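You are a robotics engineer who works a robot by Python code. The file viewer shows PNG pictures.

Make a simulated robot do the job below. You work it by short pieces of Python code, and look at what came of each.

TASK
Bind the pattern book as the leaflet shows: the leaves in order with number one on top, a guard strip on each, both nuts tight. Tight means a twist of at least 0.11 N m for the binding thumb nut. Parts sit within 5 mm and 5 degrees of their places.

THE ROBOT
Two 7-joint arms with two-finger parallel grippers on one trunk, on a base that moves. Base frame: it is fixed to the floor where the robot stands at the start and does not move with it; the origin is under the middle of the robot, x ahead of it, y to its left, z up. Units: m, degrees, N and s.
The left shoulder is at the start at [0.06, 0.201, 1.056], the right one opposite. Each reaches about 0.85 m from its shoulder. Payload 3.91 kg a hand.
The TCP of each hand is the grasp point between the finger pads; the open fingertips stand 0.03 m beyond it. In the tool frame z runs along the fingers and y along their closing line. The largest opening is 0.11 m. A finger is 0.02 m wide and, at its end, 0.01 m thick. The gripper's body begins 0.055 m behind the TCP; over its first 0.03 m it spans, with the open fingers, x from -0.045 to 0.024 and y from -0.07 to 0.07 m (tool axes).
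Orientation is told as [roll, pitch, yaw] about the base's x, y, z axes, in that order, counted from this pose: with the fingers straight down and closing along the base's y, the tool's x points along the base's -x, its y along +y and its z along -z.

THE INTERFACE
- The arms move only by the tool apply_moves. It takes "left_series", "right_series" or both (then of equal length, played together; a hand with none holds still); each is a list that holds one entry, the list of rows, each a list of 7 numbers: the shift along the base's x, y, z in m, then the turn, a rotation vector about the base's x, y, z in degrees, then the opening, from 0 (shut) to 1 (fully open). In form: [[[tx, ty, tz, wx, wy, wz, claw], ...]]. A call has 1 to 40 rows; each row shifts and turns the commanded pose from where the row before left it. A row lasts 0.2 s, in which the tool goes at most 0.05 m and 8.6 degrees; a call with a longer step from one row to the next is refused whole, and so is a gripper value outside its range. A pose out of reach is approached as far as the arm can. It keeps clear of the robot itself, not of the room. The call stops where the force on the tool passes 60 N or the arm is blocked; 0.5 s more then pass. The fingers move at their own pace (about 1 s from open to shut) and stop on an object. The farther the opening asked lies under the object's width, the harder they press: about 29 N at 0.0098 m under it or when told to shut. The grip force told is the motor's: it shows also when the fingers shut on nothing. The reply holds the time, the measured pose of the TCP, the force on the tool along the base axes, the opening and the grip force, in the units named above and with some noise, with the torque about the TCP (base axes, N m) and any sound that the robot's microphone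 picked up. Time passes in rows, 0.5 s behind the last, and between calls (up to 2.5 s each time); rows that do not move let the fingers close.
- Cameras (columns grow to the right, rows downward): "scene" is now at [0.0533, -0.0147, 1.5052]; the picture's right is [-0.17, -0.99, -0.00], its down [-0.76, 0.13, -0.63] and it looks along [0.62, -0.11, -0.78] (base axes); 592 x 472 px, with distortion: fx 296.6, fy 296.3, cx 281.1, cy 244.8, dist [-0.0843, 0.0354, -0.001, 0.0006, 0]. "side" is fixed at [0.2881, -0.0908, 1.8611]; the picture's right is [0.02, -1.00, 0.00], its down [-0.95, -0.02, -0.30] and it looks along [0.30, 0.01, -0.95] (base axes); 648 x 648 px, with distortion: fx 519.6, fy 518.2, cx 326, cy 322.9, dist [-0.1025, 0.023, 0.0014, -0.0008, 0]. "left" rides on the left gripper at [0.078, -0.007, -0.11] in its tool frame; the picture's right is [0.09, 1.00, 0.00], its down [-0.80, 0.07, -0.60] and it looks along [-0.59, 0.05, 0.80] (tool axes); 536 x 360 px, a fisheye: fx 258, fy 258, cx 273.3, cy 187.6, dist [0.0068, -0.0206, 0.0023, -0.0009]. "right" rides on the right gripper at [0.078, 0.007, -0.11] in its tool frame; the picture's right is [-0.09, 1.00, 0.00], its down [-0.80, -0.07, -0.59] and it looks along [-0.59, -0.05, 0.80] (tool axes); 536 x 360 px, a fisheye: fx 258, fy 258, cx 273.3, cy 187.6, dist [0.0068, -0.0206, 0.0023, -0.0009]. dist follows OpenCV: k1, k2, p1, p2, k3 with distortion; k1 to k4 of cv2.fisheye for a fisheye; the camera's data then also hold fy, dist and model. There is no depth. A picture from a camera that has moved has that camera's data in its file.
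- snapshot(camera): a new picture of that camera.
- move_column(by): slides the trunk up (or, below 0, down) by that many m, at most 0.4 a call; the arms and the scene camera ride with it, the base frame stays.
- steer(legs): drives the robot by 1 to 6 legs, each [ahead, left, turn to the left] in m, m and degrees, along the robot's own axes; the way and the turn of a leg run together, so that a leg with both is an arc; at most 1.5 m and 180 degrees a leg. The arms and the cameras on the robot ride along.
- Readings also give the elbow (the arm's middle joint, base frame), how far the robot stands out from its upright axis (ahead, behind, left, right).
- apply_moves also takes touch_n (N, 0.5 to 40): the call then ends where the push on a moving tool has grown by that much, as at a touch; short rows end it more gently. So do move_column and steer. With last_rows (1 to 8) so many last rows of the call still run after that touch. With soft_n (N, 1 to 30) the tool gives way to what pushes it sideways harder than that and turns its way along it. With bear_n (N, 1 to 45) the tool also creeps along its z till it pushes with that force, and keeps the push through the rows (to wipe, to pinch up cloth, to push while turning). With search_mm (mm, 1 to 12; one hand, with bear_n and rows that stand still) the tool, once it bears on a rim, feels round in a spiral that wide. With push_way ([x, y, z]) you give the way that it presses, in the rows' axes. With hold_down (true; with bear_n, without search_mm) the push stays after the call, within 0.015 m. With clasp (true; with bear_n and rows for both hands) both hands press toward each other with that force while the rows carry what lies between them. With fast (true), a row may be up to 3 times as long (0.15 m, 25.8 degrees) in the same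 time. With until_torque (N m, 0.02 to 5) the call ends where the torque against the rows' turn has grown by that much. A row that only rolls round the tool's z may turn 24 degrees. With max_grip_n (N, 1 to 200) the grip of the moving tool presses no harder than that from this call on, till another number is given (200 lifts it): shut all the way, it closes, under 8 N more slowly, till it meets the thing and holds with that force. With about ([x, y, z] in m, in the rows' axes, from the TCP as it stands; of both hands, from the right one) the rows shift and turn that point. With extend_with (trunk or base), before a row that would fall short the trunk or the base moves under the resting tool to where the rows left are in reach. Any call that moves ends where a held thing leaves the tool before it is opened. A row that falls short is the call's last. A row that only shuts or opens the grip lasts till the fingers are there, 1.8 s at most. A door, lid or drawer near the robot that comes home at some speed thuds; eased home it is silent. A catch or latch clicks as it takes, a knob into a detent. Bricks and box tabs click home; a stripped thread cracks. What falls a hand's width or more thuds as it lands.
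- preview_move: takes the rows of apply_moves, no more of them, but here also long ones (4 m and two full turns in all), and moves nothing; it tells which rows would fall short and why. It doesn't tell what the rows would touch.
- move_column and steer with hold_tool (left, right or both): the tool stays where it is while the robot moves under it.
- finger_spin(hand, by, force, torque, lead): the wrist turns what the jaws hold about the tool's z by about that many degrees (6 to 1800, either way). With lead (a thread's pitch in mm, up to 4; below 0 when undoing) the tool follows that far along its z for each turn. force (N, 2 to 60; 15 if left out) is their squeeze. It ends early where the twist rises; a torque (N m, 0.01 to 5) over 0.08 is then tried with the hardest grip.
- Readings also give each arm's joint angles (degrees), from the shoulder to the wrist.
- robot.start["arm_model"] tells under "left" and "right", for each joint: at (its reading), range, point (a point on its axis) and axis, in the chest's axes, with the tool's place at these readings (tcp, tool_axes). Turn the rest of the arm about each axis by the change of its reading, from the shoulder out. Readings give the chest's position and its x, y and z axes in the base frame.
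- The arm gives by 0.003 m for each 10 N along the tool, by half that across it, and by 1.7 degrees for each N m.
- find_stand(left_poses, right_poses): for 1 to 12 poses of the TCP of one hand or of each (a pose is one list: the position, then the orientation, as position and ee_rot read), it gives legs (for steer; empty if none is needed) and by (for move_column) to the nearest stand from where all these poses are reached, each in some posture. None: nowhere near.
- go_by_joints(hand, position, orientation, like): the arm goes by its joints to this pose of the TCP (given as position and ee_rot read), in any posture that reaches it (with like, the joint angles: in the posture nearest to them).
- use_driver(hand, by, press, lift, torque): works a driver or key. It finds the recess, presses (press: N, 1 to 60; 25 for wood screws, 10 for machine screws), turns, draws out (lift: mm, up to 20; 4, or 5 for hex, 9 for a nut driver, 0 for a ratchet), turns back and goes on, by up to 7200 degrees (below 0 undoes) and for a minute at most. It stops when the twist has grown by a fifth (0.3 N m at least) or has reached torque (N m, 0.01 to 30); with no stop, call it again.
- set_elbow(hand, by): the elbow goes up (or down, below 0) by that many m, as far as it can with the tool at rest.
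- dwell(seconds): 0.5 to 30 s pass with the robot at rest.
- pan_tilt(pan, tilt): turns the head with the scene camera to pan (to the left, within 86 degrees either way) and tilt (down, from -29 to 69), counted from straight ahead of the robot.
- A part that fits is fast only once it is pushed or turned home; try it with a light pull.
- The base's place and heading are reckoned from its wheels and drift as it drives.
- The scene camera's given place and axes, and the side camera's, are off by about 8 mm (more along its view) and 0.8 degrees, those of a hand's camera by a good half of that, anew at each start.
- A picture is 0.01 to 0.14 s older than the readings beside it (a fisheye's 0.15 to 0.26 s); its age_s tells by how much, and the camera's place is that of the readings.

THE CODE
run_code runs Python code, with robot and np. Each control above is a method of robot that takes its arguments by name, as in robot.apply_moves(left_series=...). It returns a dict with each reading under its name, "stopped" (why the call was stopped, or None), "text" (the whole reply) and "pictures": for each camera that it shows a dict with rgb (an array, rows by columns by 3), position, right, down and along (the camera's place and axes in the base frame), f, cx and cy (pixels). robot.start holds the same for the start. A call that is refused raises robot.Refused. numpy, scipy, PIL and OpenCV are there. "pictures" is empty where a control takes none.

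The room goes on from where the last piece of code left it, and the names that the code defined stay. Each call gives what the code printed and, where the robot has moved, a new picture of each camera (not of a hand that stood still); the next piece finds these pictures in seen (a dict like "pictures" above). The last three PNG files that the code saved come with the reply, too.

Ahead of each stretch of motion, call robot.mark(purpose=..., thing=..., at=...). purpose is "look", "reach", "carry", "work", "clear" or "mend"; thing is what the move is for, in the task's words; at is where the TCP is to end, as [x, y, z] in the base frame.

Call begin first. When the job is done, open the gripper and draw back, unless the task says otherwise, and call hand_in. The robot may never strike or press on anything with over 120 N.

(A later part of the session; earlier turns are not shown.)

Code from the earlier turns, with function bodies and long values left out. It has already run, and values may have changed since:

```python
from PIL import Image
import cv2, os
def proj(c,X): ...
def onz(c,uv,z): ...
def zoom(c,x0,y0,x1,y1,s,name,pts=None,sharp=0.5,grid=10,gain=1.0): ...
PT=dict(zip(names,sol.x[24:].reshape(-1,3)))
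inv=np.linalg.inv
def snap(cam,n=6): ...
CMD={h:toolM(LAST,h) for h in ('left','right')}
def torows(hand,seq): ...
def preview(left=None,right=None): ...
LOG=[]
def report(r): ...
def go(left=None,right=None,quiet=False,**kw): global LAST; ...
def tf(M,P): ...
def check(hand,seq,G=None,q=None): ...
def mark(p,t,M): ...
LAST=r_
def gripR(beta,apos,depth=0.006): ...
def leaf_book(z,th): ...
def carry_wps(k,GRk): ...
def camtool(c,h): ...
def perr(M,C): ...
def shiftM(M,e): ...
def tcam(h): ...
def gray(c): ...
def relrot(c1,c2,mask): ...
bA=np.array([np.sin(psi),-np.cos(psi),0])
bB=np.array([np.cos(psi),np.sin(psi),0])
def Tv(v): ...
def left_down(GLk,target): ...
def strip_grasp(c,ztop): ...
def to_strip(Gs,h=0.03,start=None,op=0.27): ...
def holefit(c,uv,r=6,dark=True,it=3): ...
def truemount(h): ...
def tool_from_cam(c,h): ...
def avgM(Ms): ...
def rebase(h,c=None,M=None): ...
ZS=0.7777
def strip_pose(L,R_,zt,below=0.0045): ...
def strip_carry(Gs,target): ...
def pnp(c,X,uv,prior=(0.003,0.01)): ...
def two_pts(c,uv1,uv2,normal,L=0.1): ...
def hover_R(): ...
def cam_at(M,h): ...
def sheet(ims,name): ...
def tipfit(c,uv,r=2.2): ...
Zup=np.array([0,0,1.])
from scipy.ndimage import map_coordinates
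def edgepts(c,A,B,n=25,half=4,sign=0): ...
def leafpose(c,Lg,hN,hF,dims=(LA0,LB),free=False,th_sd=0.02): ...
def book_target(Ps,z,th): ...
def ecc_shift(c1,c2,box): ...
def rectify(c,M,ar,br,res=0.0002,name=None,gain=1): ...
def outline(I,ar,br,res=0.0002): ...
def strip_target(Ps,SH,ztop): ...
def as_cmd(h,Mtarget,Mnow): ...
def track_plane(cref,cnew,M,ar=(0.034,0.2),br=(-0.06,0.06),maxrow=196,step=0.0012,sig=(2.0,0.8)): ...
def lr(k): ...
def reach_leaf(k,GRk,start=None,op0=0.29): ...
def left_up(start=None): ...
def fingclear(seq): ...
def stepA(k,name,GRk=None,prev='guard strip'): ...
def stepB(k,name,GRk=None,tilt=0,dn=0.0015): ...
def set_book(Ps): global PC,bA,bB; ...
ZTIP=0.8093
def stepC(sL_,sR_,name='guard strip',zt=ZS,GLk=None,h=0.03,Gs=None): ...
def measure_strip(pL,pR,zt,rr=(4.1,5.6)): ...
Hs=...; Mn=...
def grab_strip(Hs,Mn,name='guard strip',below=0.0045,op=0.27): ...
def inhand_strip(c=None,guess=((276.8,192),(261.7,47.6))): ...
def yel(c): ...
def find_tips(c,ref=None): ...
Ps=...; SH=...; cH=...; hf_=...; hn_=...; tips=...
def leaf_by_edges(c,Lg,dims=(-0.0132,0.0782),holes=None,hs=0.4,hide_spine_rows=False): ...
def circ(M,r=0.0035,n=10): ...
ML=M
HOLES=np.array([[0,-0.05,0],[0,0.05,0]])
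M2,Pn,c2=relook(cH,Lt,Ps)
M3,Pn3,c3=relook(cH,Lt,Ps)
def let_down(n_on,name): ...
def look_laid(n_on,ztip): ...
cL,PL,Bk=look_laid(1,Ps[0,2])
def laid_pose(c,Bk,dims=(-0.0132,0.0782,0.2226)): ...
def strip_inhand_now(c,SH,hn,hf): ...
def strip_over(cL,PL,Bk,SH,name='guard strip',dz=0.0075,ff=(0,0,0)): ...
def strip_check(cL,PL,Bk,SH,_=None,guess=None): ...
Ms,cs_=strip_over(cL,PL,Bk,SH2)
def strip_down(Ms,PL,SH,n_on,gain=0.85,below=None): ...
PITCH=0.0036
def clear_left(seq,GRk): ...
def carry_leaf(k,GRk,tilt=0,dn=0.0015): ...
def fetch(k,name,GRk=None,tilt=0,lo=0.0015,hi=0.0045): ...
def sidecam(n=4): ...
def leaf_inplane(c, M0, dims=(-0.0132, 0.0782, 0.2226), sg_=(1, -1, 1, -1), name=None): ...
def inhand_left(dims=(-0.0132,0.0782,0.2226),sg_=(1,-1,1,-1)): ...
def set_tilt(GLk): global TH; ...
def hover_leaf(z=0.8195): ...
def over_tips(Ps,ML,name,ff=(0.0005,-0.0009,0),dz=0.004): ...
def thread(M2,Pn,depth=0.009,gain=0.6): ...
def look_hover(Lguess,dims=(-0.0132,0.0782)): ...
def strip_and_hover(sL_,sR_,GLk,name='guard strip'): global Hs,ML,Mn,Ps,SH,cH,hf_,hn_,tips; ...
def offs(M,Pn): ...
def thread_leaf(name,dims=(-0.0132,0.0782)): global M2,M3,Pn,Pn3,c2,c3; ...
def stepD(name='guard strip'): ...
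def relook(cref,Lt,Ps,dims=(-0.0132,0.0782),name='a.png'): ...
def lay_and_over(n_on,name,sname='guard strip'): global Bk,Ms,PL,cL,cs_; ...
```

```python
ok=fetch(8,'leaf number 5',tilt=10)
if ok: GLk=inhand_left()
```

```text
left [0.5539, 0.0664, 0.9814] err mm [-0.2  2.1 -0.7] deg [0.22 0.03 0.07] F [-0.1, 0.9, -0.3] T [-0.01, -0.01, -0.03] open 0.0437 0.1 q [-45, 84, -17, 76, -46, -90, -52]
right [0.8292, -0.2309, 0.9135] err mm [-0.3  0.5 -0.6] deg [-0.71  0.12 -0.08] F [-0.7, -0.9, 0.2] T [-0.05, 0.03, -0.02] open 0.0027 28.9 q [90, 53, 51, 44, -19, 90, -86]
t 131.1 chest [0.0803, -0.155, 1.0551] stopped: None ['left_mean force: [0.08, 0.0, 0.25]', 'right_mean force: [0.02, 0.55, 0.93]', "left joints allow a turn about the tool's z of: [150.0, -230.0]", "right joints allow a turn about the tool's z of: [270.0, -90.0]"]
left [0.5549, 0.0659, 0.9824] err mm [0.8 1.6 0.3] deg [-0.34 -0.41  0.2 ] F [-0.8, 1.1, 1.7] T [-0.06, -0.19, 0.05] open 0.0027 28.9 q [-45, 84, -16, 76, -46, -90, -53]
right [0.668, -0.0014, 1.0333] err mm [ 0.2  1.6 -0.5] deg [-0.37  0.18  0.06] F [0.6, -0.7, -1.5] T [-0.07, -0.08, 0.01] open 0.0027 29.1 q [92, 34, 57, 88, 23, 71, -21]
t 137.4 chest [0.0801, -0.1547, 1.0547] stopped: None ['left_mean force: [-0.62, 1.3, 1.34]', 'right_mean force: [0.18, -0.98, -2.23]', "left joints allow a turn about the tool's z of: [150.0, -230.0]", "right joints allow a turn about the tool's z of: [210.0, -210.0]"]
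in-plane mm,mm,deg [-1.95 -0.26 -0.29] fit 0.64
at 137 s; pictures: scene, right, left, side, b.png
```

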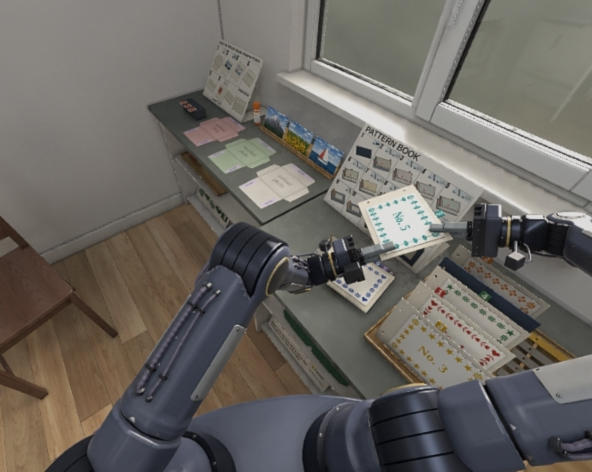

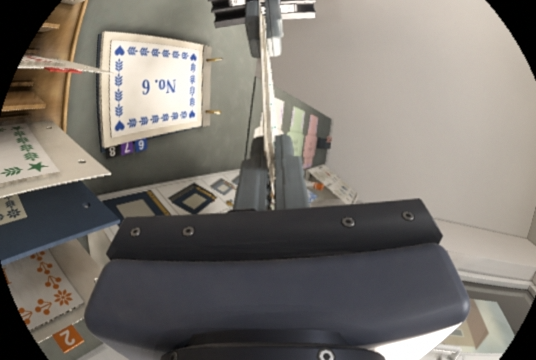

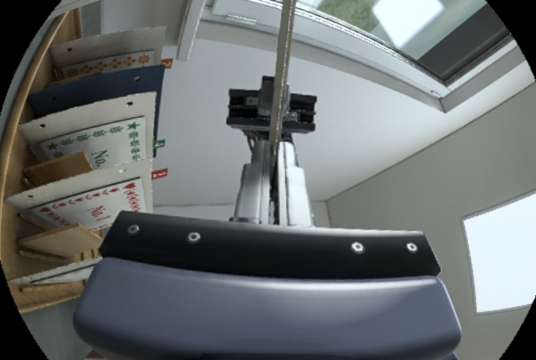

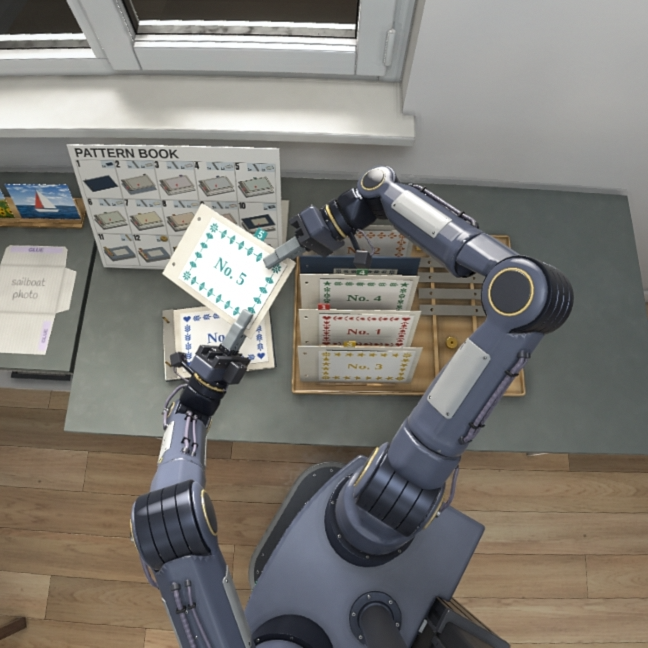

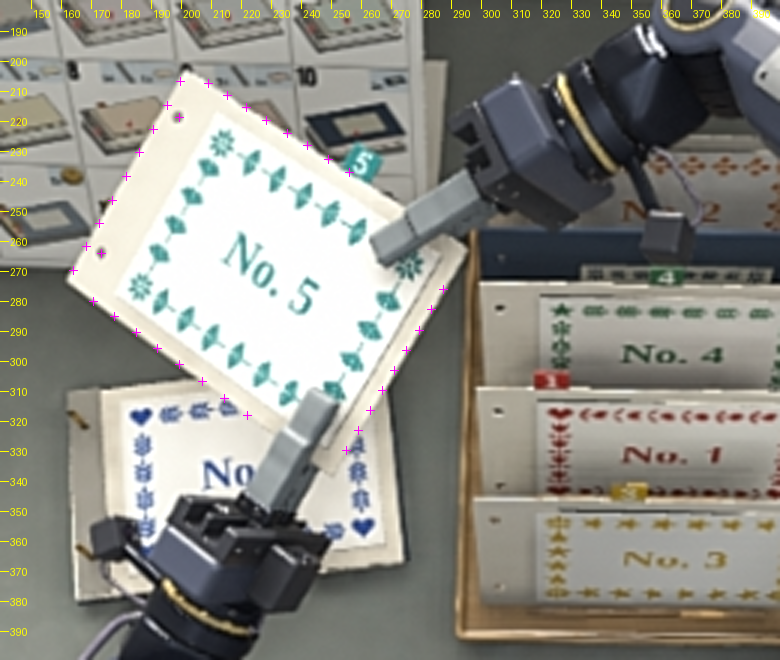

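```python
for t,cm,rd in LOG:
    if abs(cm['right'][2,3]-0.802)<0.006 or abs(cm['right'][2,3]-1.034)<0.002: print(t,cm['right'][:3,3].round(2),rd['right_elbow'],rd['left_elbow'],np.round(rd['right_joint angles']))
```

```text
19.0 [ 0.67 -0.    1.04] [0.5008, -0.1644, 1.314] [0.2143, 0.1455, 1.1626] [ 30.  27. -36.  88.  62.  95. -48.]
27.1 [ 0.51 -0.35  0.8 ] [0.4952, -0.2691, 1.3109] [0.2467, 0.0716, 1.1516] [  72.   21.  -27.  130.   50.   15. -172.]
47.5 [0.56 0.26 0.8 ] [0.5246, 0.0005, 1.1817] [0.2459, 0.0813, 1.1365] [  12.   62.   16.   70.  -43.   55. -107.]
48.3 [0.56 0.26 0.8 ] [0.5259, 0.0002, 1.1847] [0.2459, 0.0813, 1.1365] [  13.   62.   16.   71.  -43.   54. -106.]
61.1 [ 0.67 -0.    1.03] [0.5074, -0.2439, 1.3033] [0.2214, 0.1291, 1.167] [ 60.  24.   7.  88.  47.  83. -38.]
68.7 [ 0.55 -0.35  0.8 ] [0.4809, -0.2982, 1.311] [0.2479, 0.0526, 1.1555] [  86.   21.   -6.  124.   11.   16. -131.]
85.9 [0.56 0.26 0.8 ] [0.5561, -0.0209, 1.1507] [0.2475, 0.0645, 1.1445] [  21.   65.   32.   70.  -58.   63. -100.]
86.7 [0.56 0.26 0.8 ] [0.5539, -0.0213, 1.1515] [0.2475, 0.0645, 1.1445] [  21.   65.   32.   70.  -58.   63. -101.]
99.5 [ 0.67 -0.    1.03] [0.512, -0.2768, 1.2901] [0.2261, 0.1125, 1.1703] [ 74.  26.  27.  88.  40.  78. -34.]
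107.0 [ 0.63 -0.35  0.8 ] [0.4948, -0.3231, 1.289] [0.251, 0.0484, 1.1584] [  94.   26.   11.  109.  -16.   25. -101.]
123.7 [0.56 0.25 0.8 ] [0.5722, -0.0377, 1.1267] [0.2494, 0.056, 1.1479] [ 26.  68.  43.  70. -68.  68. -97.]
124.3 [0.56 0.25 0.8 ] [0.5694, -0.0353, 1.1276] [0.2494, 0.056, 1.1479] [ 26.  68.  43.  70. -68.  68. -97.]
137.4 [ 0.67 -0.    1.03] [0.5216, -0.3391, 1.2536] [0.2335, 0.1023, 1.1673] [ 92.  34.  57.  88.  23.  71. -21.]
at 137 s; pictures: none, as the robot has not moved
```

```python
def strip_and_hover(sL_,sR_,GLk,name='guard strip',elbow=0):
    global Hs,Mn,SH,hn_,hf_,cH,Ps,ML,tips,LAST
    set_tilt(GLk)
    r=stepC(sL_,sR_,GLk=GLk)
    if not r or r['stopped']: return False
    if elbow:
        print(r['right_elbow']); r=robot.set_elbow(hand='right',by=elbow); LAST=r; report(r); print(r['right_elbow'])
    Hs,Mn=measure_strip(PT[sL_],PT[sR_],ZS)
    if np.abs(Hs-[PT[sL_],PT[sR_]]).max()>0.004: print('CHECK strip'); return False
    Hs[:,2]=0.5*(Hs[:,2]+ZS+0.0005)
    r=grab_strip(Hs,Mn)
    if r['stopped'] or not 0.02<r['right_opening']<0.025 or np.linalg.norm(r['right_contact_force'])>6: print('CHECK grip'); return False
    c=snap('right'); SH,hn_,hf_=inhand_strip(c); zoom(c,160,0,380,225,3,'b.png',pts=[hn_,hf_])
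    r=stepD()
    if not r or r['stopped']: return False
    print('elbow',r['right_elbow'])
    cH,Ps,ML,tips=look_hover(hover_leaf()); return True
set_book(PL*[1,1,0]+[0,0,ZTIP])
ok=strip_and_hover('s3L','s3R',GLk,elbow=0.08)
```

```text
tilt 11.584110458313551
left [0.5393, 0.0383, 0.8596] err mm [ 0.6 -1.3  0.3] deg [ 0.07  0.07 -0.06] F [0.4, 0.6, 0.8] T [-0.02, 0.02, 0.0] open 0.0027 28.5 q [-58, 89, -7, 93, 7, -75, -84]
right [0.6686, -0.3509, 0.833] err mm [ 0.1  1.3 -0.2] deg [-0.3  -0.   -0.21] F [0.0, -0.3, 0.0] T [0.02, -0.01, 0.0] open 0.0294 0.1 q [104, 27, 28, 101, -27, 37, -90]
t 142.8 chest [0.0799, -0.1555, 1.0549] stopped: None ["left joints allow a turn about the tool's z of: [70.0, -330.0]", "right joints allow a turn about the tool's z of: [330.0, -100.0]"]
[0.479, -0.3491, 1.2895]
left [0.5394, 0.0385, 0.8594] err mm [ 0.7 -1.1  0.1] deg [ 0.06  0.17 -0.08] F [0.4, -0.2, -0.3] T [-0.03, 0.0, -0.02] open 0.0027 28.8 q [-58, 89, -7, 93, 7, -75, -84]
right [0.6686, -0.351, 0.8335] err mm [0.1 1.2 0.3] deg [-0.3   0.1  -0.21] F [0.7, 0.0, -1.0] T [-0.04, -0.01, 0.0] open 0.0294 0.1 q [95, 25, 17, 101, -18, 35, -97]
t 143.6 chest [0.0804, -0.1546, 1.0568] stopped: None ['right hand out of reach, approached as far as the arm can: row 1']
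[0.4884, -0.3274, 1.2943]
holes [[0.6686, -0.3181, 0.7773], [0.6699, -0.418, 0.7773]] moved mm [[0.4, -1.9, -0.4], [0.8, -1.8, -0.5]] r 4.03 5.85 0.11 0.04
left [0.5394, 0.0383, 0.8595] err mm [ 0.7 -1.3  0.2] deg [ 0.07  0.07 -0.06] F [0.2, -0.1, 0.3] T [-0.04, 0.0, 0.03] open 0.0027 28.8 q [-58, 89, -7, 93, 7, -75, -84]
right [0.666, -0.3544, 0.8045] err mm [-0.2 -0.7  0. ] deg [-0.44  0.07 -0.23] F [0.0, -0.1, -0.4] T [-0.01, 0.03, -0.02] open 0.0229 29.1 q [95, 29, 16, 101, -20, 32, -97]
t 145.5 chest [0.0803, -0.1548, 1.0568] stopped: None ["right joints allow a turn about the tool's z of: [330.0, -110.0]"]
in hand [[-0.0364, -0.0004, 0.0267], [0.0636, 0.0, 0.0267]] (array([276.1215, 194.177 ]), np.float64(4.397898293473076), np.float64(0.053749716501852576)) (array([262.7637,  51.9909]), np.float64(6.686667837015761), np.float64(0.060008444021149715))
left [0.5394, 0.0386, 0.8593] err mm [ 0.7 -1.   0. ] deg [ 0.07  0.07 -0.06] F [0.4, 0.5, -0.7] T [-0.02, 0.02, -0.04] open 0.0027 28.6 q [-59, 89, -7, 92, 7, -75, -84]
right [0.546, 0.3004, 0.8909] err mm [ 2.4  0.8 -0.6] deg [ 0.03 -0.2  -0.03] F [0.4, -1.2, -0.2] T [0.0, 0.02, -0.02] open 0.0229 28.9 q [17, 65, 45, 60, -62, 79, -100]
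t 151.2 chest [0.0806, -0.1544, 1.0555] stopped: None ['left_mean force: [-0.1, 0.07, -0.08]', 'right_mean force: [0.18, 0.1, 0.05]', "right joints allow a turn about the tool's z of: [300.0, -70.0]"]
elbow [0.54, -0.009, 1.1592]
tips [[327.61, 145.91], [327.35, 31.64]] [[0.5271, 0.2498, 0.8079], [0.6258, 0.2661, 0.8079]]
holes [[0.5293, 0.2323, 0.8194], [0.6281, 0.2482, 0.8194]] tilt [11.36  0.01] fit 0.42 [40, 40, 37]
at 151 s; pictures: scene, right, left, side, b.png, a.png
```

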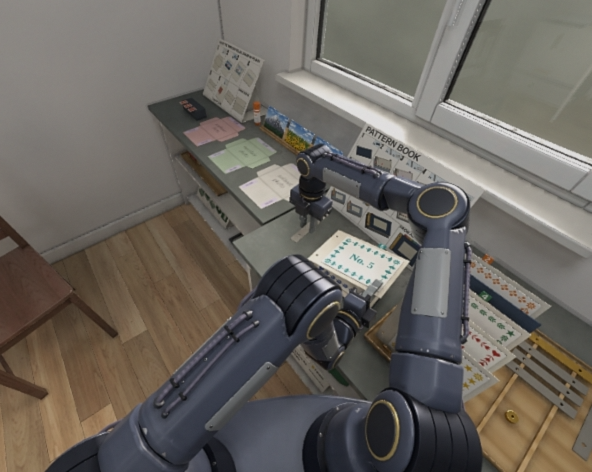

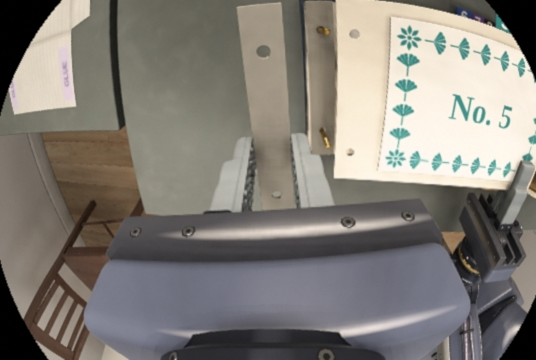

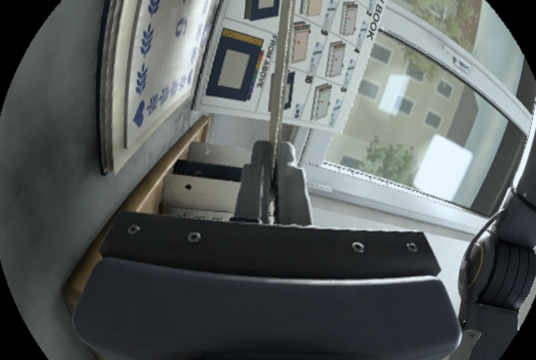

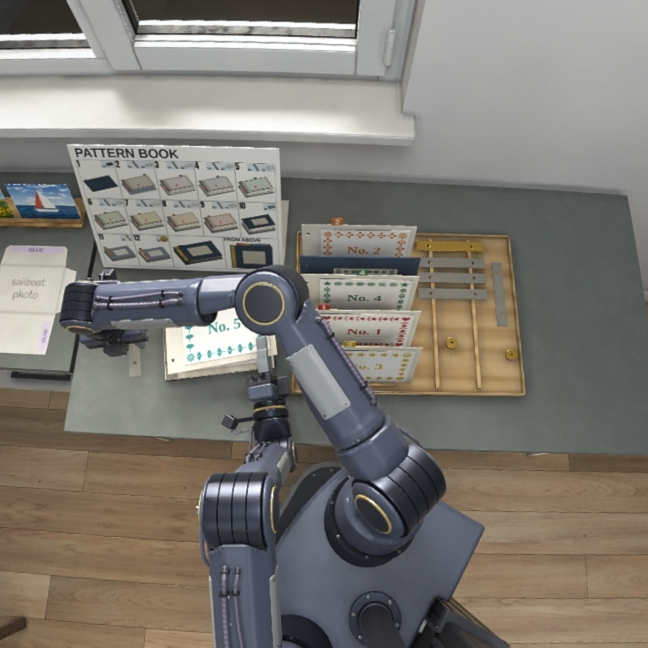

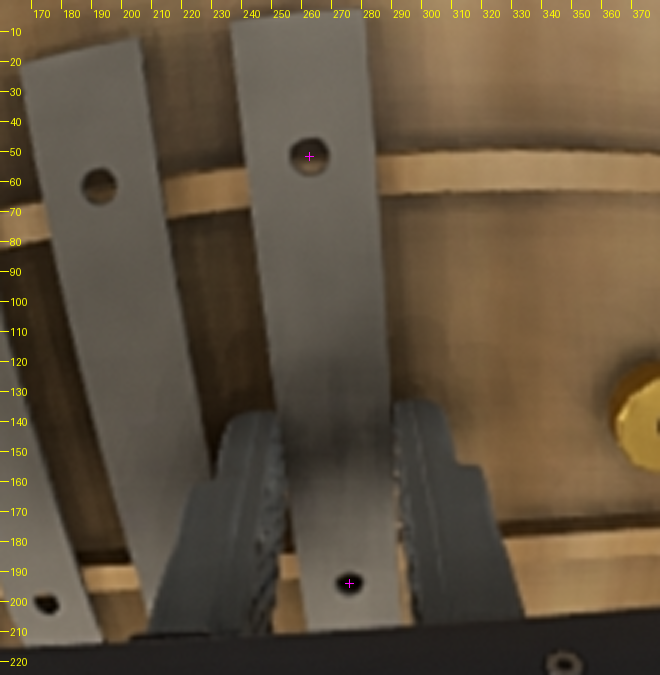

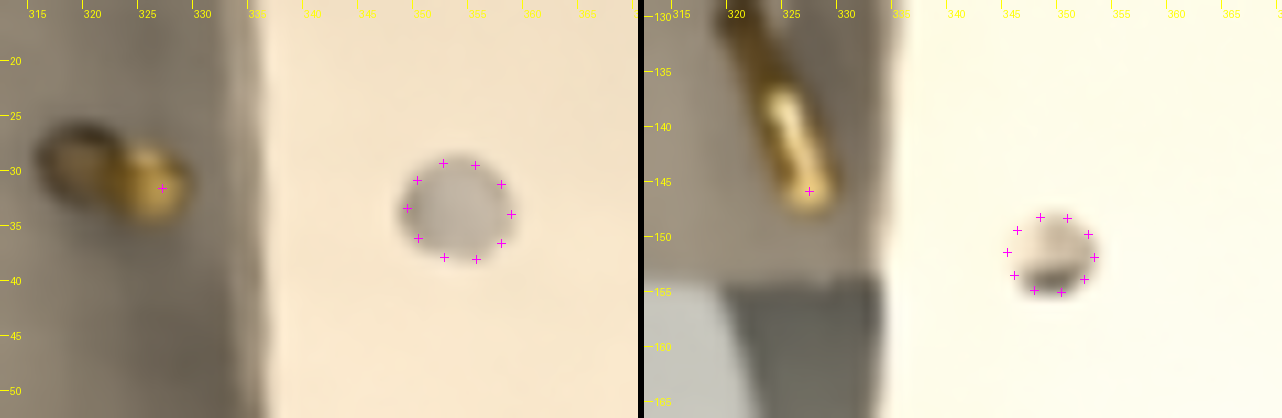

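```python
ok=thread_leaf('leaf number 5')
```

```text
left [0.5383, 0.0569, 0.8514] err mm [ 0.6  0.5 -1.2] deg [ 0.28  0.19 -0.29] F [1.0, 0.8, 0.4] T [-0.06, 0.01, 0.02] open 0.0027 29.6 q [-57, 90, -8, 92, 5, -75, -83]
right [0.5459, 0.3003, 0.8911] err mm [ 2.3  0.7 -0.4] deg [ 0.03 -0.2  -0.03] F [-0.9, -0.1, 0.1] T [0.01, -0.03, -0.04] open 0.0229 29.2 q [17, 65, 45, 60, -62, 79, -100]
t 152.9 chest [0.0806, -0.1543, 1.0555] stopped: None ["left joints allow a turn about the tool's z of: [60.0, -330.0]"]
bg shift [-0.04  0.19] tip blob shift [ 0.06 -0.31] from hole centre 2.67
holes minus tips (a,b,z) mm [[1.18, 0.48, 4.34], [1.22, 0.5, 4.35]] tilt [11.53  0.01] fit 0.42
TCP z 0.8399435809339335 body clearance [0.0176 0.004  0.2661]
left [0.5373, 0.0561, 0.839] err mm [-0.1 -1.1 -0.9] deg [ 0.28  0.18 -0.01] F [-0.4, 0.4, -0.5] T [-0.04, 0.02, 0.02] open 0.0027 29.0 q [-56, 92, -8, 90, 5, -76, -82]
right [0.5459, 0.3004, 0.891] err mm [ 2.3  0.8 -0.5] deg [ 0.03 -0.2  -0.03] F [-0.1, 1.3, -1.1] T [0.03, -0.02, -0.03] open 0.0229 28.5 q [17, 65, 45, 60, -62, 79, -100]
t 154.5 chest [0.0806, -0.1543, 1.0554] stopped: None ["left joints allow a turn about the tool's z of: [60.0, -320.0]"]
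bg shift [-0.04  0.22] tip blob shift [-0.84  0.02] from hole centre 0.09
holes minus tips (a,b,z) mm [[1.33, -0.18, -6.67], [1.12, -0.18, -6.73]] tilt [11.62 -0.03] fit 0.49
at 155 s; pictures: scene, left, side, a.png, b.png
```

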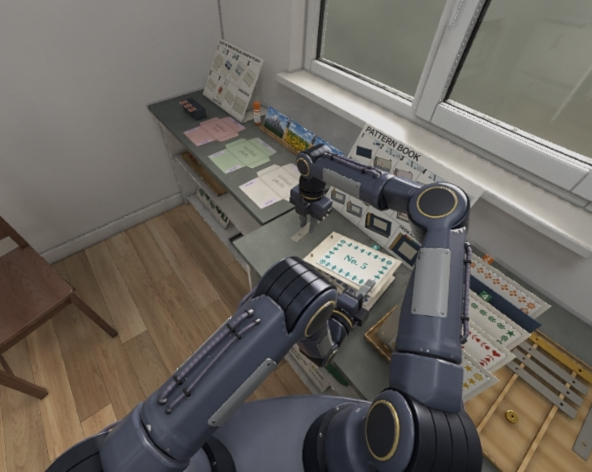

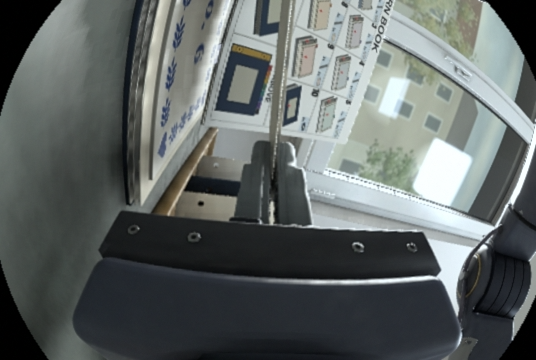

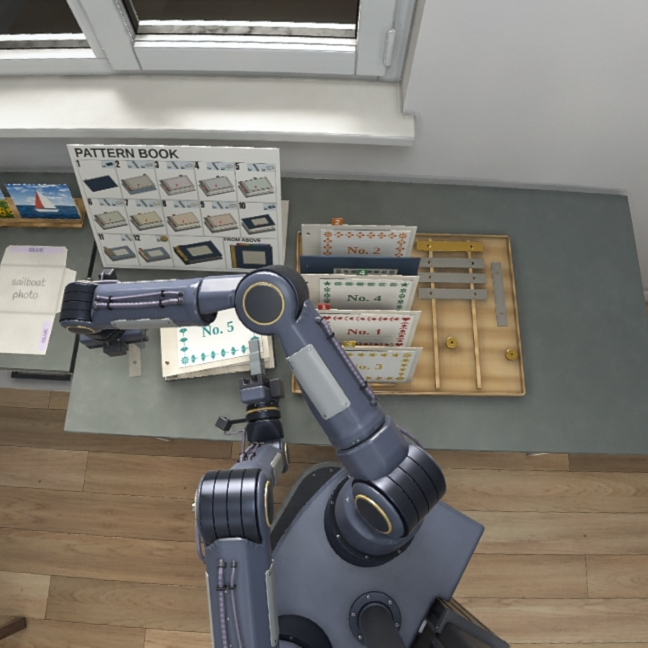

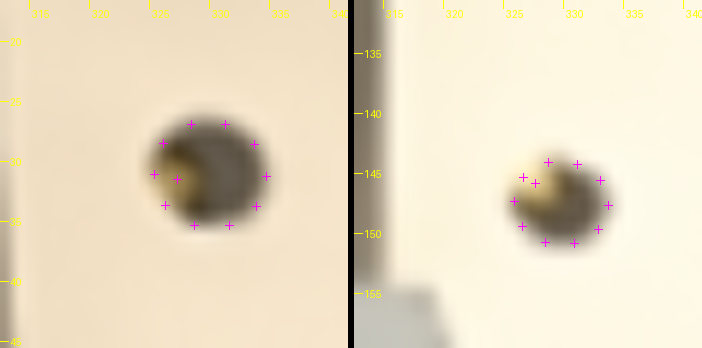

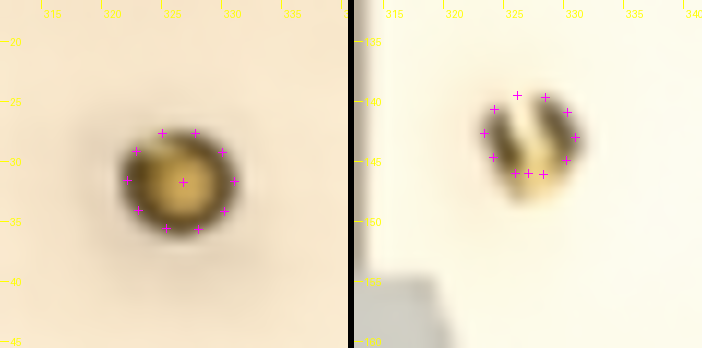

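```python
over_tips.__defaults__=((0.0001,0.0,0),0.004)
def lay_and_strip(n_on,name,sname='guard strip'):
    if not lay_and_over(n_on,name,sname): return False
    d=tf(inv(Ms),PL)-SH
    if np.linalg.norm(d[:,:2],axis=1).max()>0.0025 or d[:,2].min()<0.003: print('CHECK strip offset'); return False
    r=strip_down(Ms,PL,SH,n_on,gain=0.7); return not r['stopped']
ok=lay_and_strip(3,'leaf number 5')
```

```text
opening 0.8197324848596194
left [0.4834, 0.0456, 0.8386] err mm [ 0.2 -1.9 -1.4] deg [ 0.05 -0.26 -0.12] F [0.5, -0.2, -0.2] T [0.0, 0.02, -0.02] open 0.0898 0.0 q [-57, 91, -8, 102, 6, -86, -82]
right [0.5459, 0.3004, 0.891] err mm [ 2.3  0.8 -0.5] deg [ 0.03 -0.2  -0.03] F [-0.4, 0.4, -0.8] T [-0.01, 0.02, 0.03] open 0.0229 28.9 q [17, 65, 45, 60, -62, 79, -100]
t 158.6 chest [0.0805, -0.1543, 1.0555] stopped: None ["left joints allow a turn about the tool's z of: [60.0, -330.0]"]
tips [[327.62, 145.67], [326.91, 31.97]] [[0.527, 0.2496, 0.8075], [0.6254, 0.2662, 0.8075]] z by spacing 0.8071
below tips 32.1 expected 31.7 offset [-0.8 -1.2] yaw -0.79 tilt [0.41 0.23] 0.65
left [0.4834, 0.0457, 0.8387] err mm [ 0.2 -1.8 -1.3] deg [ 0.05 -0.26 -0.12] F [-0.7, 0.7, -0.1] T [0.03, 0.0, 0.02] open 0.0898 0.0 q [-57, 91, -8, 102, 6, -86, -82]
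right [0.5618, 0.2529, 0.8438] err mm [ 2.  -0.9  0.9] deg [ 0.47 -0.07 -0.2 ] F [0.5, -1.1, -0.4] T [0.01, 0.02, -0.01] open 0.0229 29.2 q [26, 64, 45, 71, -66, 71, -98]
t 160.5 chest [0.0806, -0.1545, 1.0558] stopped: None ["right joints allow a turn about the tool's z of: [310.0, -70.0]"]
tips minus holes (tool) mm [[0.59, -1.5, 8.47], [0.38, -1.9, 8.37]] rms 0.29 adj [1.7 0.  1.6] [-0.03  0.04 -0.06]
left [0.4834, 0.0457, 0.8386] err mm [ 0.2 -1.8 -1.4] deg [ 0.05 -0.26 -0.12] F [0.2, -0.2, 0.1] T [-0.01, 0.04, 0.02] open 0.0898 0.1 q [-57, 91, -8, 102, 6, -86, -82]
right [0.5605, 0.2545, 0.8092] err mm [ 0.6 -0.6  1.1] deg [-0.   -0.2  -0.36] F [-0.5, -0.6, -0.4] T [0.03, 0.02, 0.02] open 0.0229 29.8 q [26, 68, 43, 70, -67, 69, -98]
t 162.6 chest [0.0806, -0.1544, 1.0558] stopped: None ["right joints allow a turn about the tool's z of: [310.0, -70.0]"]
at 163 s; pictures: scene, right, left, side, c.png, a.png, b.png
```

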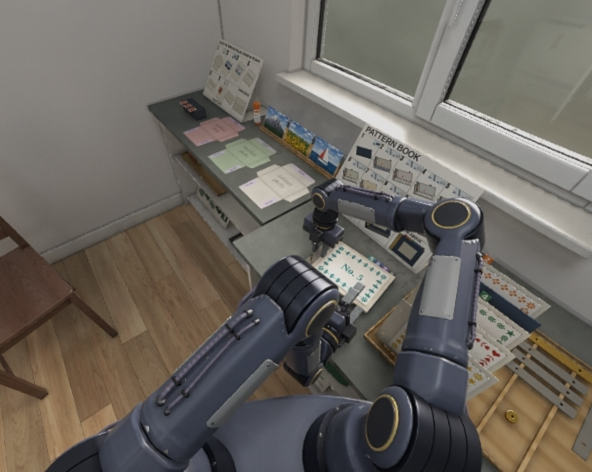

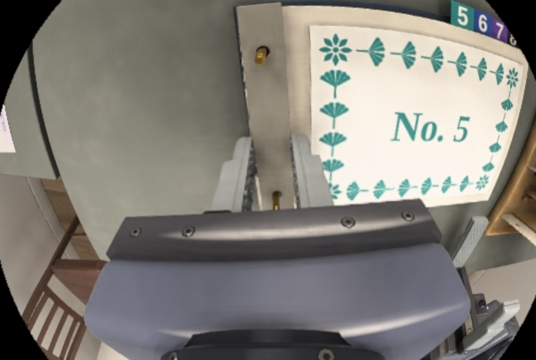

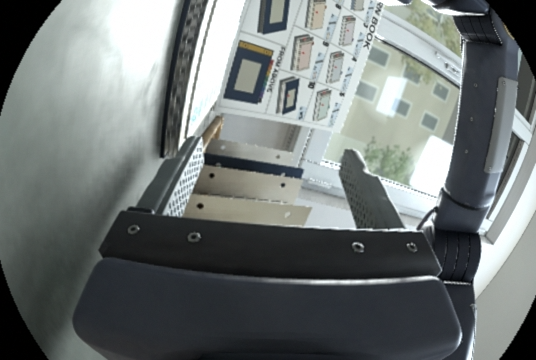

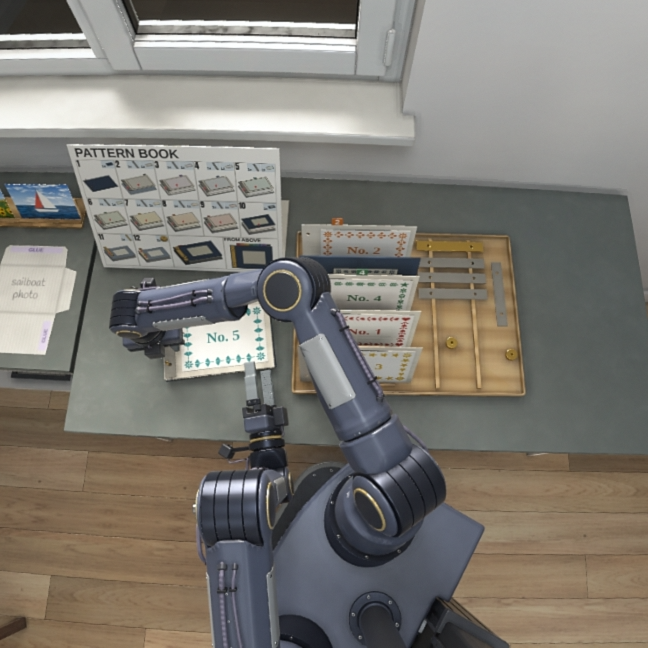

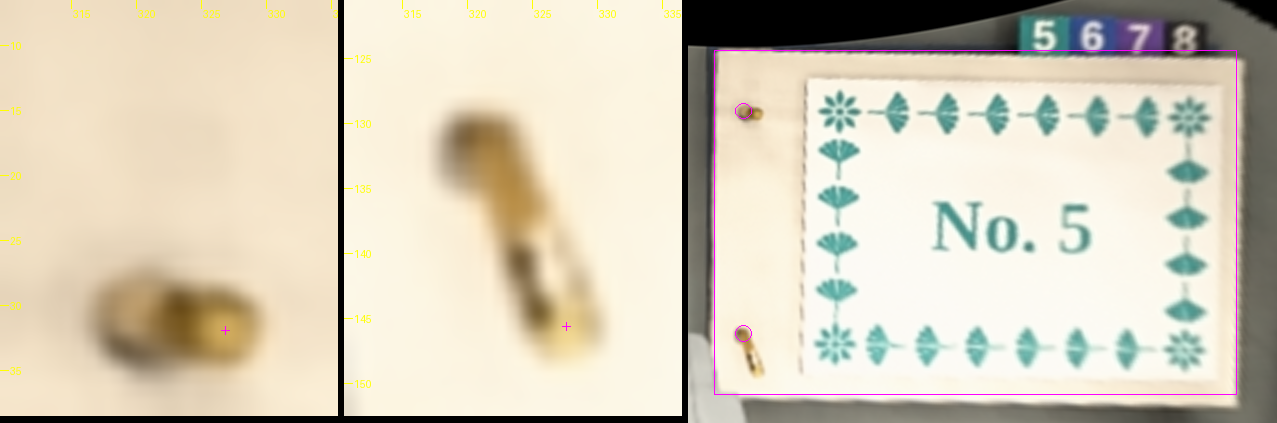

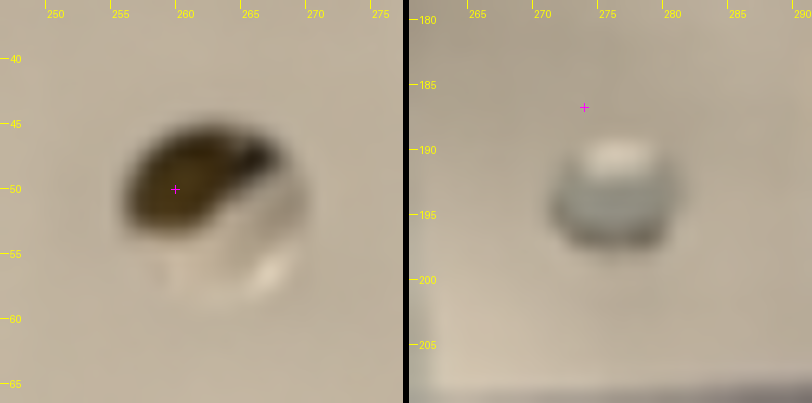

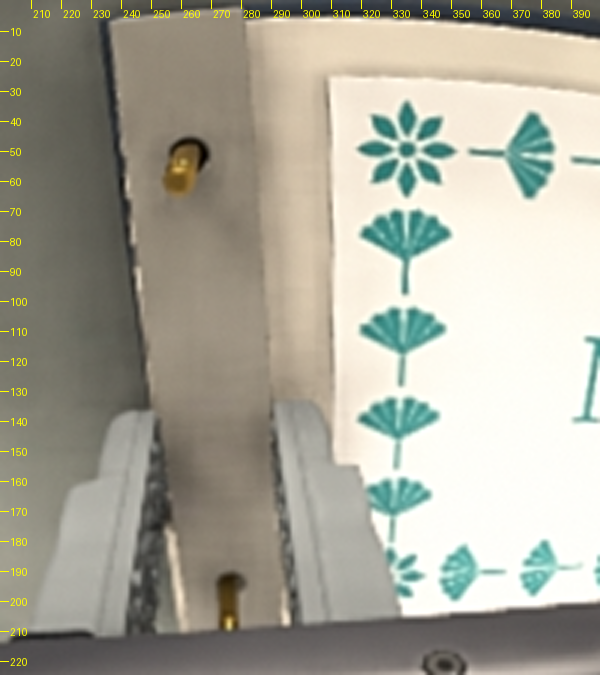

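```python
ok=fetch(4,'leaf number 4')
if ok: GLk=inhand_left()
```

```text
left [0.5532, 0.065, 0.9821] err mm [-0.9  0.7 -0. ] deg [-0.01 -0.29  0.04] F [-0.3, 0.6, 0.0] T [-0.02, -0.02, 0.01] open 0.0443 0.0 q [-48, 85, -20, 76, -43, -92, -51]
right [0.6851, -0.2335, 0.913] err mm [ 1.2  0.1 -1.1] deg [-0.36  0.52 -0.14] F [-1.7, -0.3, 1.0] T [-0.04, 0.2, -0.02] open 0.0025 29.4 q [113, 34, 54, 88, -7, 68, -91]
t 170.0 chest [0.0812, -0.1559, 1.0564] stopped: None ['left_mean force: [0.2, 0.2, -0.03]', 'right_mean force: [-1.65, -0.13, 0.97]', "left joints allow a turn about the tool's z of: [150.0, -230.0]", "right joints allow a turn about the tool's z of: [290.0, -120.0]"]
left [0.5552, 0.0647, 0.9811] err mm [ 1.1  0.4 -1. ] deg [-0.24 -0.61  0.11] F [-0.7, 0.1, 1.3] T [-0.14, -0.22, 0.04] open 0.0027 29.1 q [-48, 85, -20, 76, -43, -92, -51]
right [0.6684, -0.002, 1.033] err mm [ 0.6  1.  -0.8] deg [-0.5   0.    0.05] F [0.8, -0.4, -3.3] T [-0.11, -0.09, 0.0] open 0.0024 28.9 q [90, 32, 52, 88, 27, 72, -24]
t 176.1 chest [0.0816, -0.1555, 1.0565] stopped: None ['left_mean force: [-0.47, 0.94, 2.23]', 'right_mean force: [0.45, -0.42, -2.82]', "left joints allow a turn about the tool's z of: [150.0, -230.0]", "right joints allow a turn about the tool's z of: [210.0, -210.0]"]
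in-plane mm,mm,deg [-1.88 -0.79 -0.03] fit 0.65
at 176 s; pictures: scene, right, left, side, b.png
```

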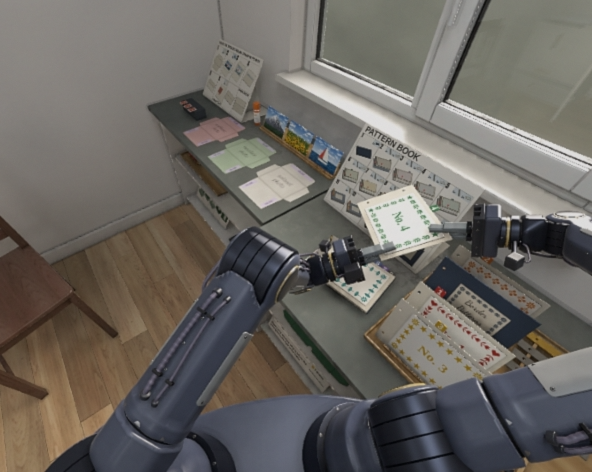

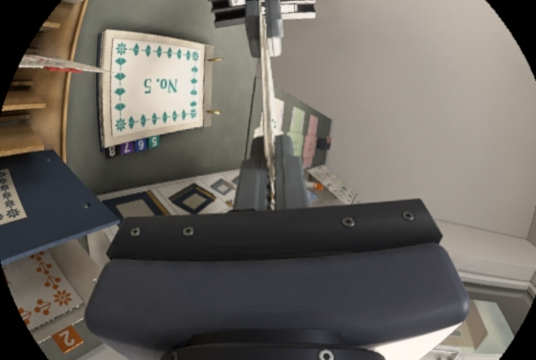

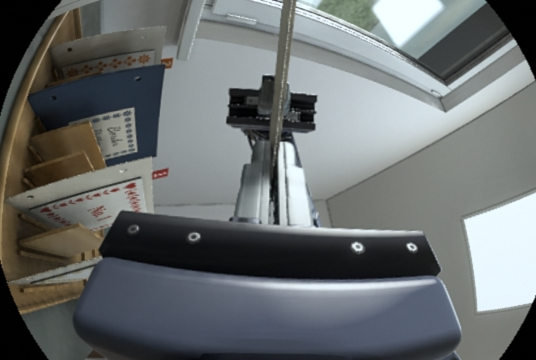

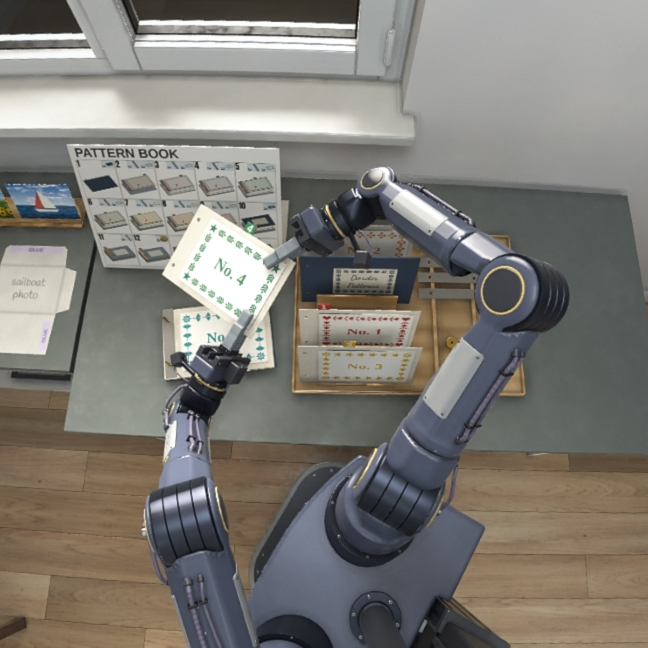

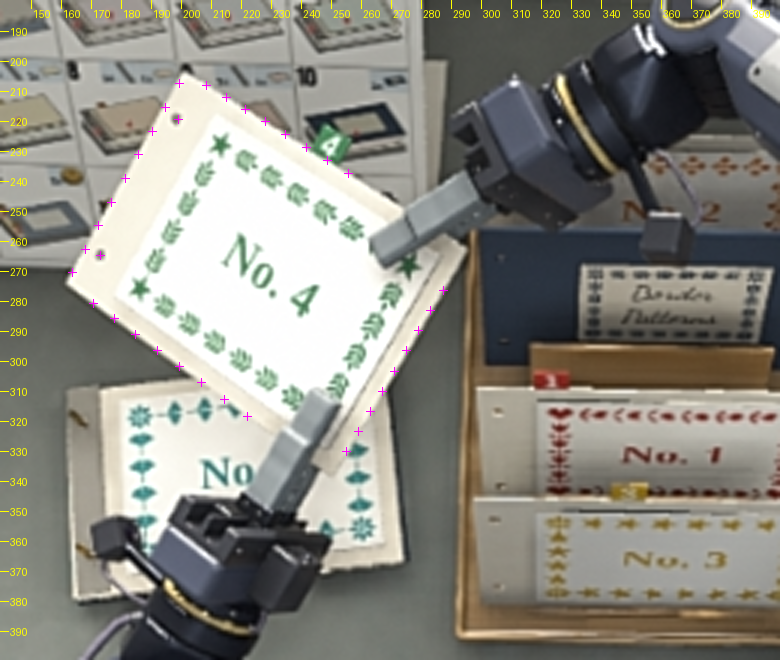

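```python
stepB.__defaults__=(None,0,0.0005)
set_book(PL*[1,1,0]+[0,0,ZTIP])
ok=strip_and_hover('s4L','s4R',GLk)
```

```text
tilt 11.630354948103296
left [0.538, 0.0406, 0.8604] err mm [-1.5  2.   1. ] deg [ 0.34 -0.03 -0.42] F [0.1, -0.5, 0.1] T [-0.01, 0.02, 0.01] open 0.0027 29.1 q [-62, 89, -11, 93, 8, -75, -80]
right [0.7085, -0.3512, 0.8326] err mm [ 0.9  0.4 -0.6] deg [-0.3   0.2  -0.11] F [0.0, 0.5, -0.6] T [0.01, 0.02, 0.01] open 0.0295 0.1 q [104, 32, 34, 93, -32, 44, -86]
t 181.7 chest [0.0815, -0.1563, 1.0559] stopped: None ["left joints allow a turn about the tool's z of: [60.0, -330.0]", "right joints allow a turn about the tool's z of: [320.0, -100.0]"]
holes [[0.7065, -0.3161, 0.7768], [0.7078, -0.4161, 0.7768]] moved mm [[-0.8, -0.5, -0.9], [-0.5, -0.4, -1.0]] r 3.94 5.49 0.13 0.03
left [0.538, 0.0405, 0.8603] err mm [-1.5  1.9  0.9] deg [ 0.34 -0.03 -0.42] F [0.2, -0.4, -0.6] T [-0.05, 0.0, 0.01] open 0.0027 28.6 q [-62, 89, -11, 93, 8, -75, -80]
right [0.7075, -0.3547, 0.804] err mm [ 1.5 -1.1 -0.2] deg [-0.31  0.03 -0.24] F [1.1, -0.8, 0.0] T [-0.01, -0.01, 0.02] open 0.0233 29.0 q [103, 36, 32, 92, -34, 40, -86]
t 183.8 chest [0.0815, -0.1563, 1.0559] stopped: None ["right joints allow a turn about the tool's z of: [320.0, -100.0]"]
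in hand [[-0.0317, -0.0, 0.0177], [0.0683, 0.0001, 0.0177]] (array([276.1848, 196.9082]), np.float64(4.524564097103521), np.float64(0.08330673826213758)) (array([261.3165,  45.3603]), np.float64(10.154017748345623), np.float64(0.23106134787138785))
left [0.5385, 0.0406, 0.8602] err mm [-1.   2.   0.8] deg [ 0.34 -0.03 -0.42] F [0.7, 0.4, -0.7] T [-0.06, -0.01, -0.02] open 0.0027 29.2 q [-62, 89, -11, 93, 9, -75, -80]
right [0.5453, 0.2972, 0.8926] err mm [ 1.2 -0.9  1.1] deg [ 0.16 -0.38 -0.09] F [-0.2, -0.3, 0.3] T [0.05, -0.02, 0.0] open 0.0233 28.9 q [20, 67, 51, 61, -67, 81, -98]
t 189.5 chest [0.0805, -0.1532, 1.0565] stopped: None ['left_mean force: [-0.15, 0.11, -0.06]', 'right_mean force: [-0.01, 0.14, -0.99]', "right joints allow a turn about the tool's z of: [300.0, -70.0]"]
elbow [0.5488, -0.0142, 1.1464]
tips [[323.84, 145.16], [322.23, 30.66]] [[0.5255, 0.2497, 0.8102], [0.6241, 0.2662, 0.8102]]
holes [[0.5275, 0.232, 0.8223], [0.6262, 0.248, 0.8223]] tilt [11.33  0.  ] fit 0.4 [40, 40, 34]
at 190 s; pictures: scene, right, left, side, b.png, a.png
```

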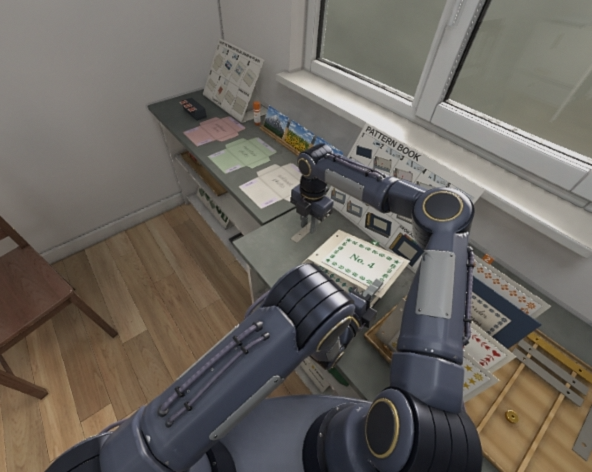

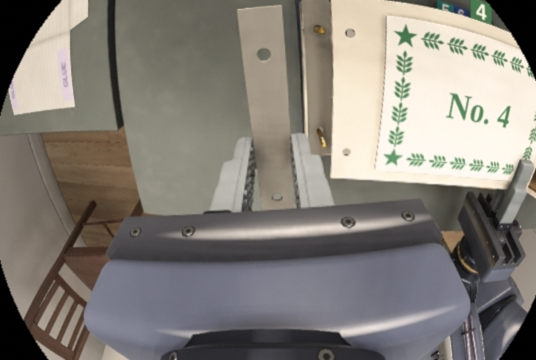

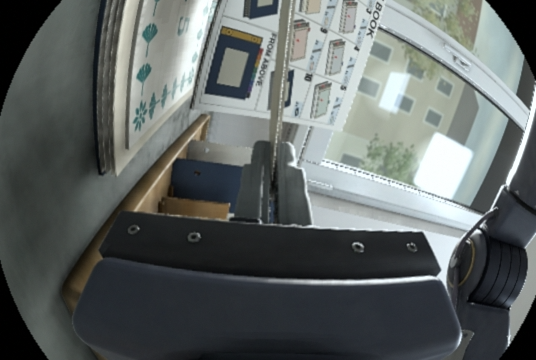

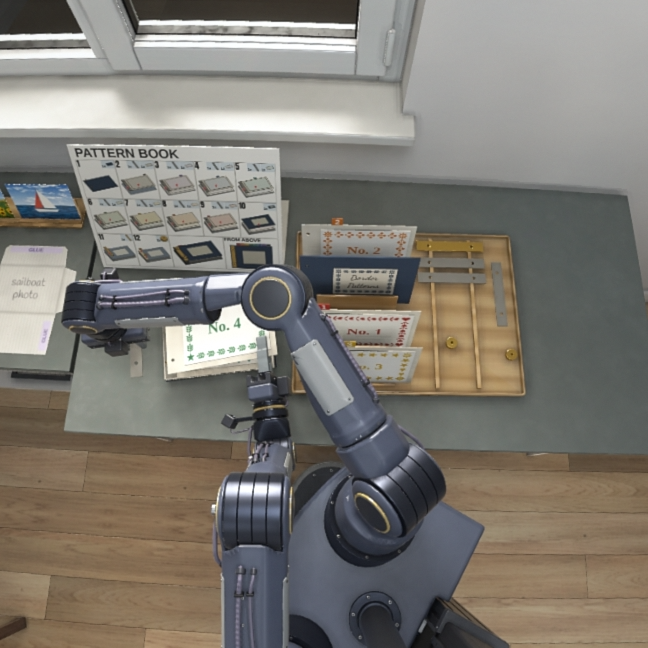

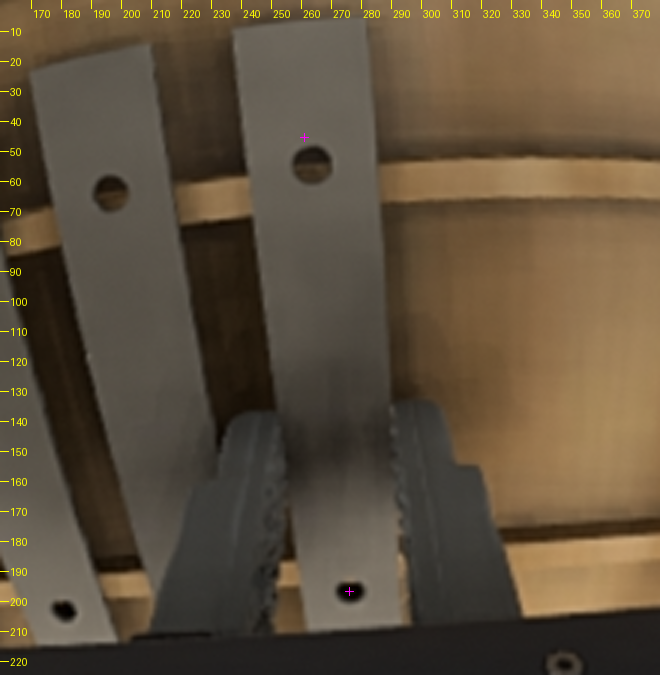

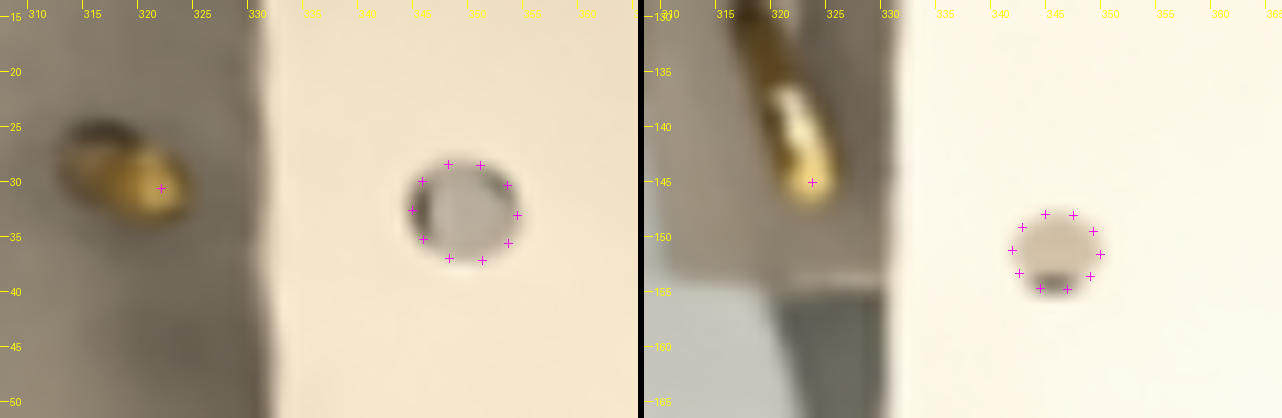

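```python
def inhand_strip(c=None,guess=((276.5,194),(262,50))):
    c=snap('right') if c is None else c; g0=c['f32'].mean(2).astype(np.float32); hs=[]
    for p,r_ in zip(guess,(4.4,6.7)):
        g=cv2.GaussianBlur(g0,(0,0),r_*0.5)-cv2.GaussianBlur(g0,(0,0),r_*1.1); u,v=int(p[0]),int(p[1]); w=-g[v-10:v+11,u-5:u+6]; j,i=np.unravel_index(np.argmax(w),w.shape)
        hs.append(holefit(c,(u-5+i,v-10+j),r_,it=5))
    SH=two_pts(tcam('right'),hs[0][0],hs[1][0],Zup); print('in hand',SH.round(4).tolist(),[(h_[0].round(2).tolist(),round(float(h_[1]),2)) for h_ in hs]); return SH,hs[0][0],hs[1][0]
im=np.array(Image.open('b.png')).astype(np.float32); cb=dict(f32=cv2.resize(im,None,fx=1/3,fy=1/3,interpolation=cv2.INTER_AREA))
h1=holefit(cb,(103.6,54.6),6.7)[0]+[160,0]; h2=holefit(cH,(263.6,54.6),6.7)[0]; print(h1,h2)
hf_=h1; SH=two_pts(tcam('right'),hn_,hf_,Zup); print(SH)
ok=thread_leaf('leaf number 4')
```

```text
[263.638   54.6826] [263.4495  53.8077]
[[-0.0379 -0.0004  0.0253]
 [ 0.0621  0.0005  0.0253]]
left [0.54, 0.0569, 0.8515] err mm [ 1.4  0.4 -0.8] deg [-0.03 -0.2  -0.03] F [0.3, -0.4, 0.7] T [0.0, -0.01, 0.01] open 0.0027 28.7 q [-60, 91, -12, 92, 7, -75, -79]
right [0.5453, 0.2972, 0.893] err mm [ 1.2 -0.9  1.5] deg [ 0.16 -0.38 -0.09] F [0.1, -0.1, -0.4] T [0.0, 0.03, -0.04] open 0.0233 29.0 q [20, 66, 51, 61, -67, 81, -98]
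t 191.0 chest [0.0805, -0.1532, 1.0565] stopped: None ["left joints allow a turn about the tool's z of: [50.0, -320.0]"]
bg shift [ 0.25 -0.12] tip blob shift [-0.25 -0.12] from hole centre 2.68
holes minus tips (a,b,z) mm [[1.97, -0.61, 0.79], [1.66, -0.59, 0.79]] tilt [11.76 -0.  ] fit 0.31
CHECK offset
at 191 s; pictures: scene, left, side, a.png
```

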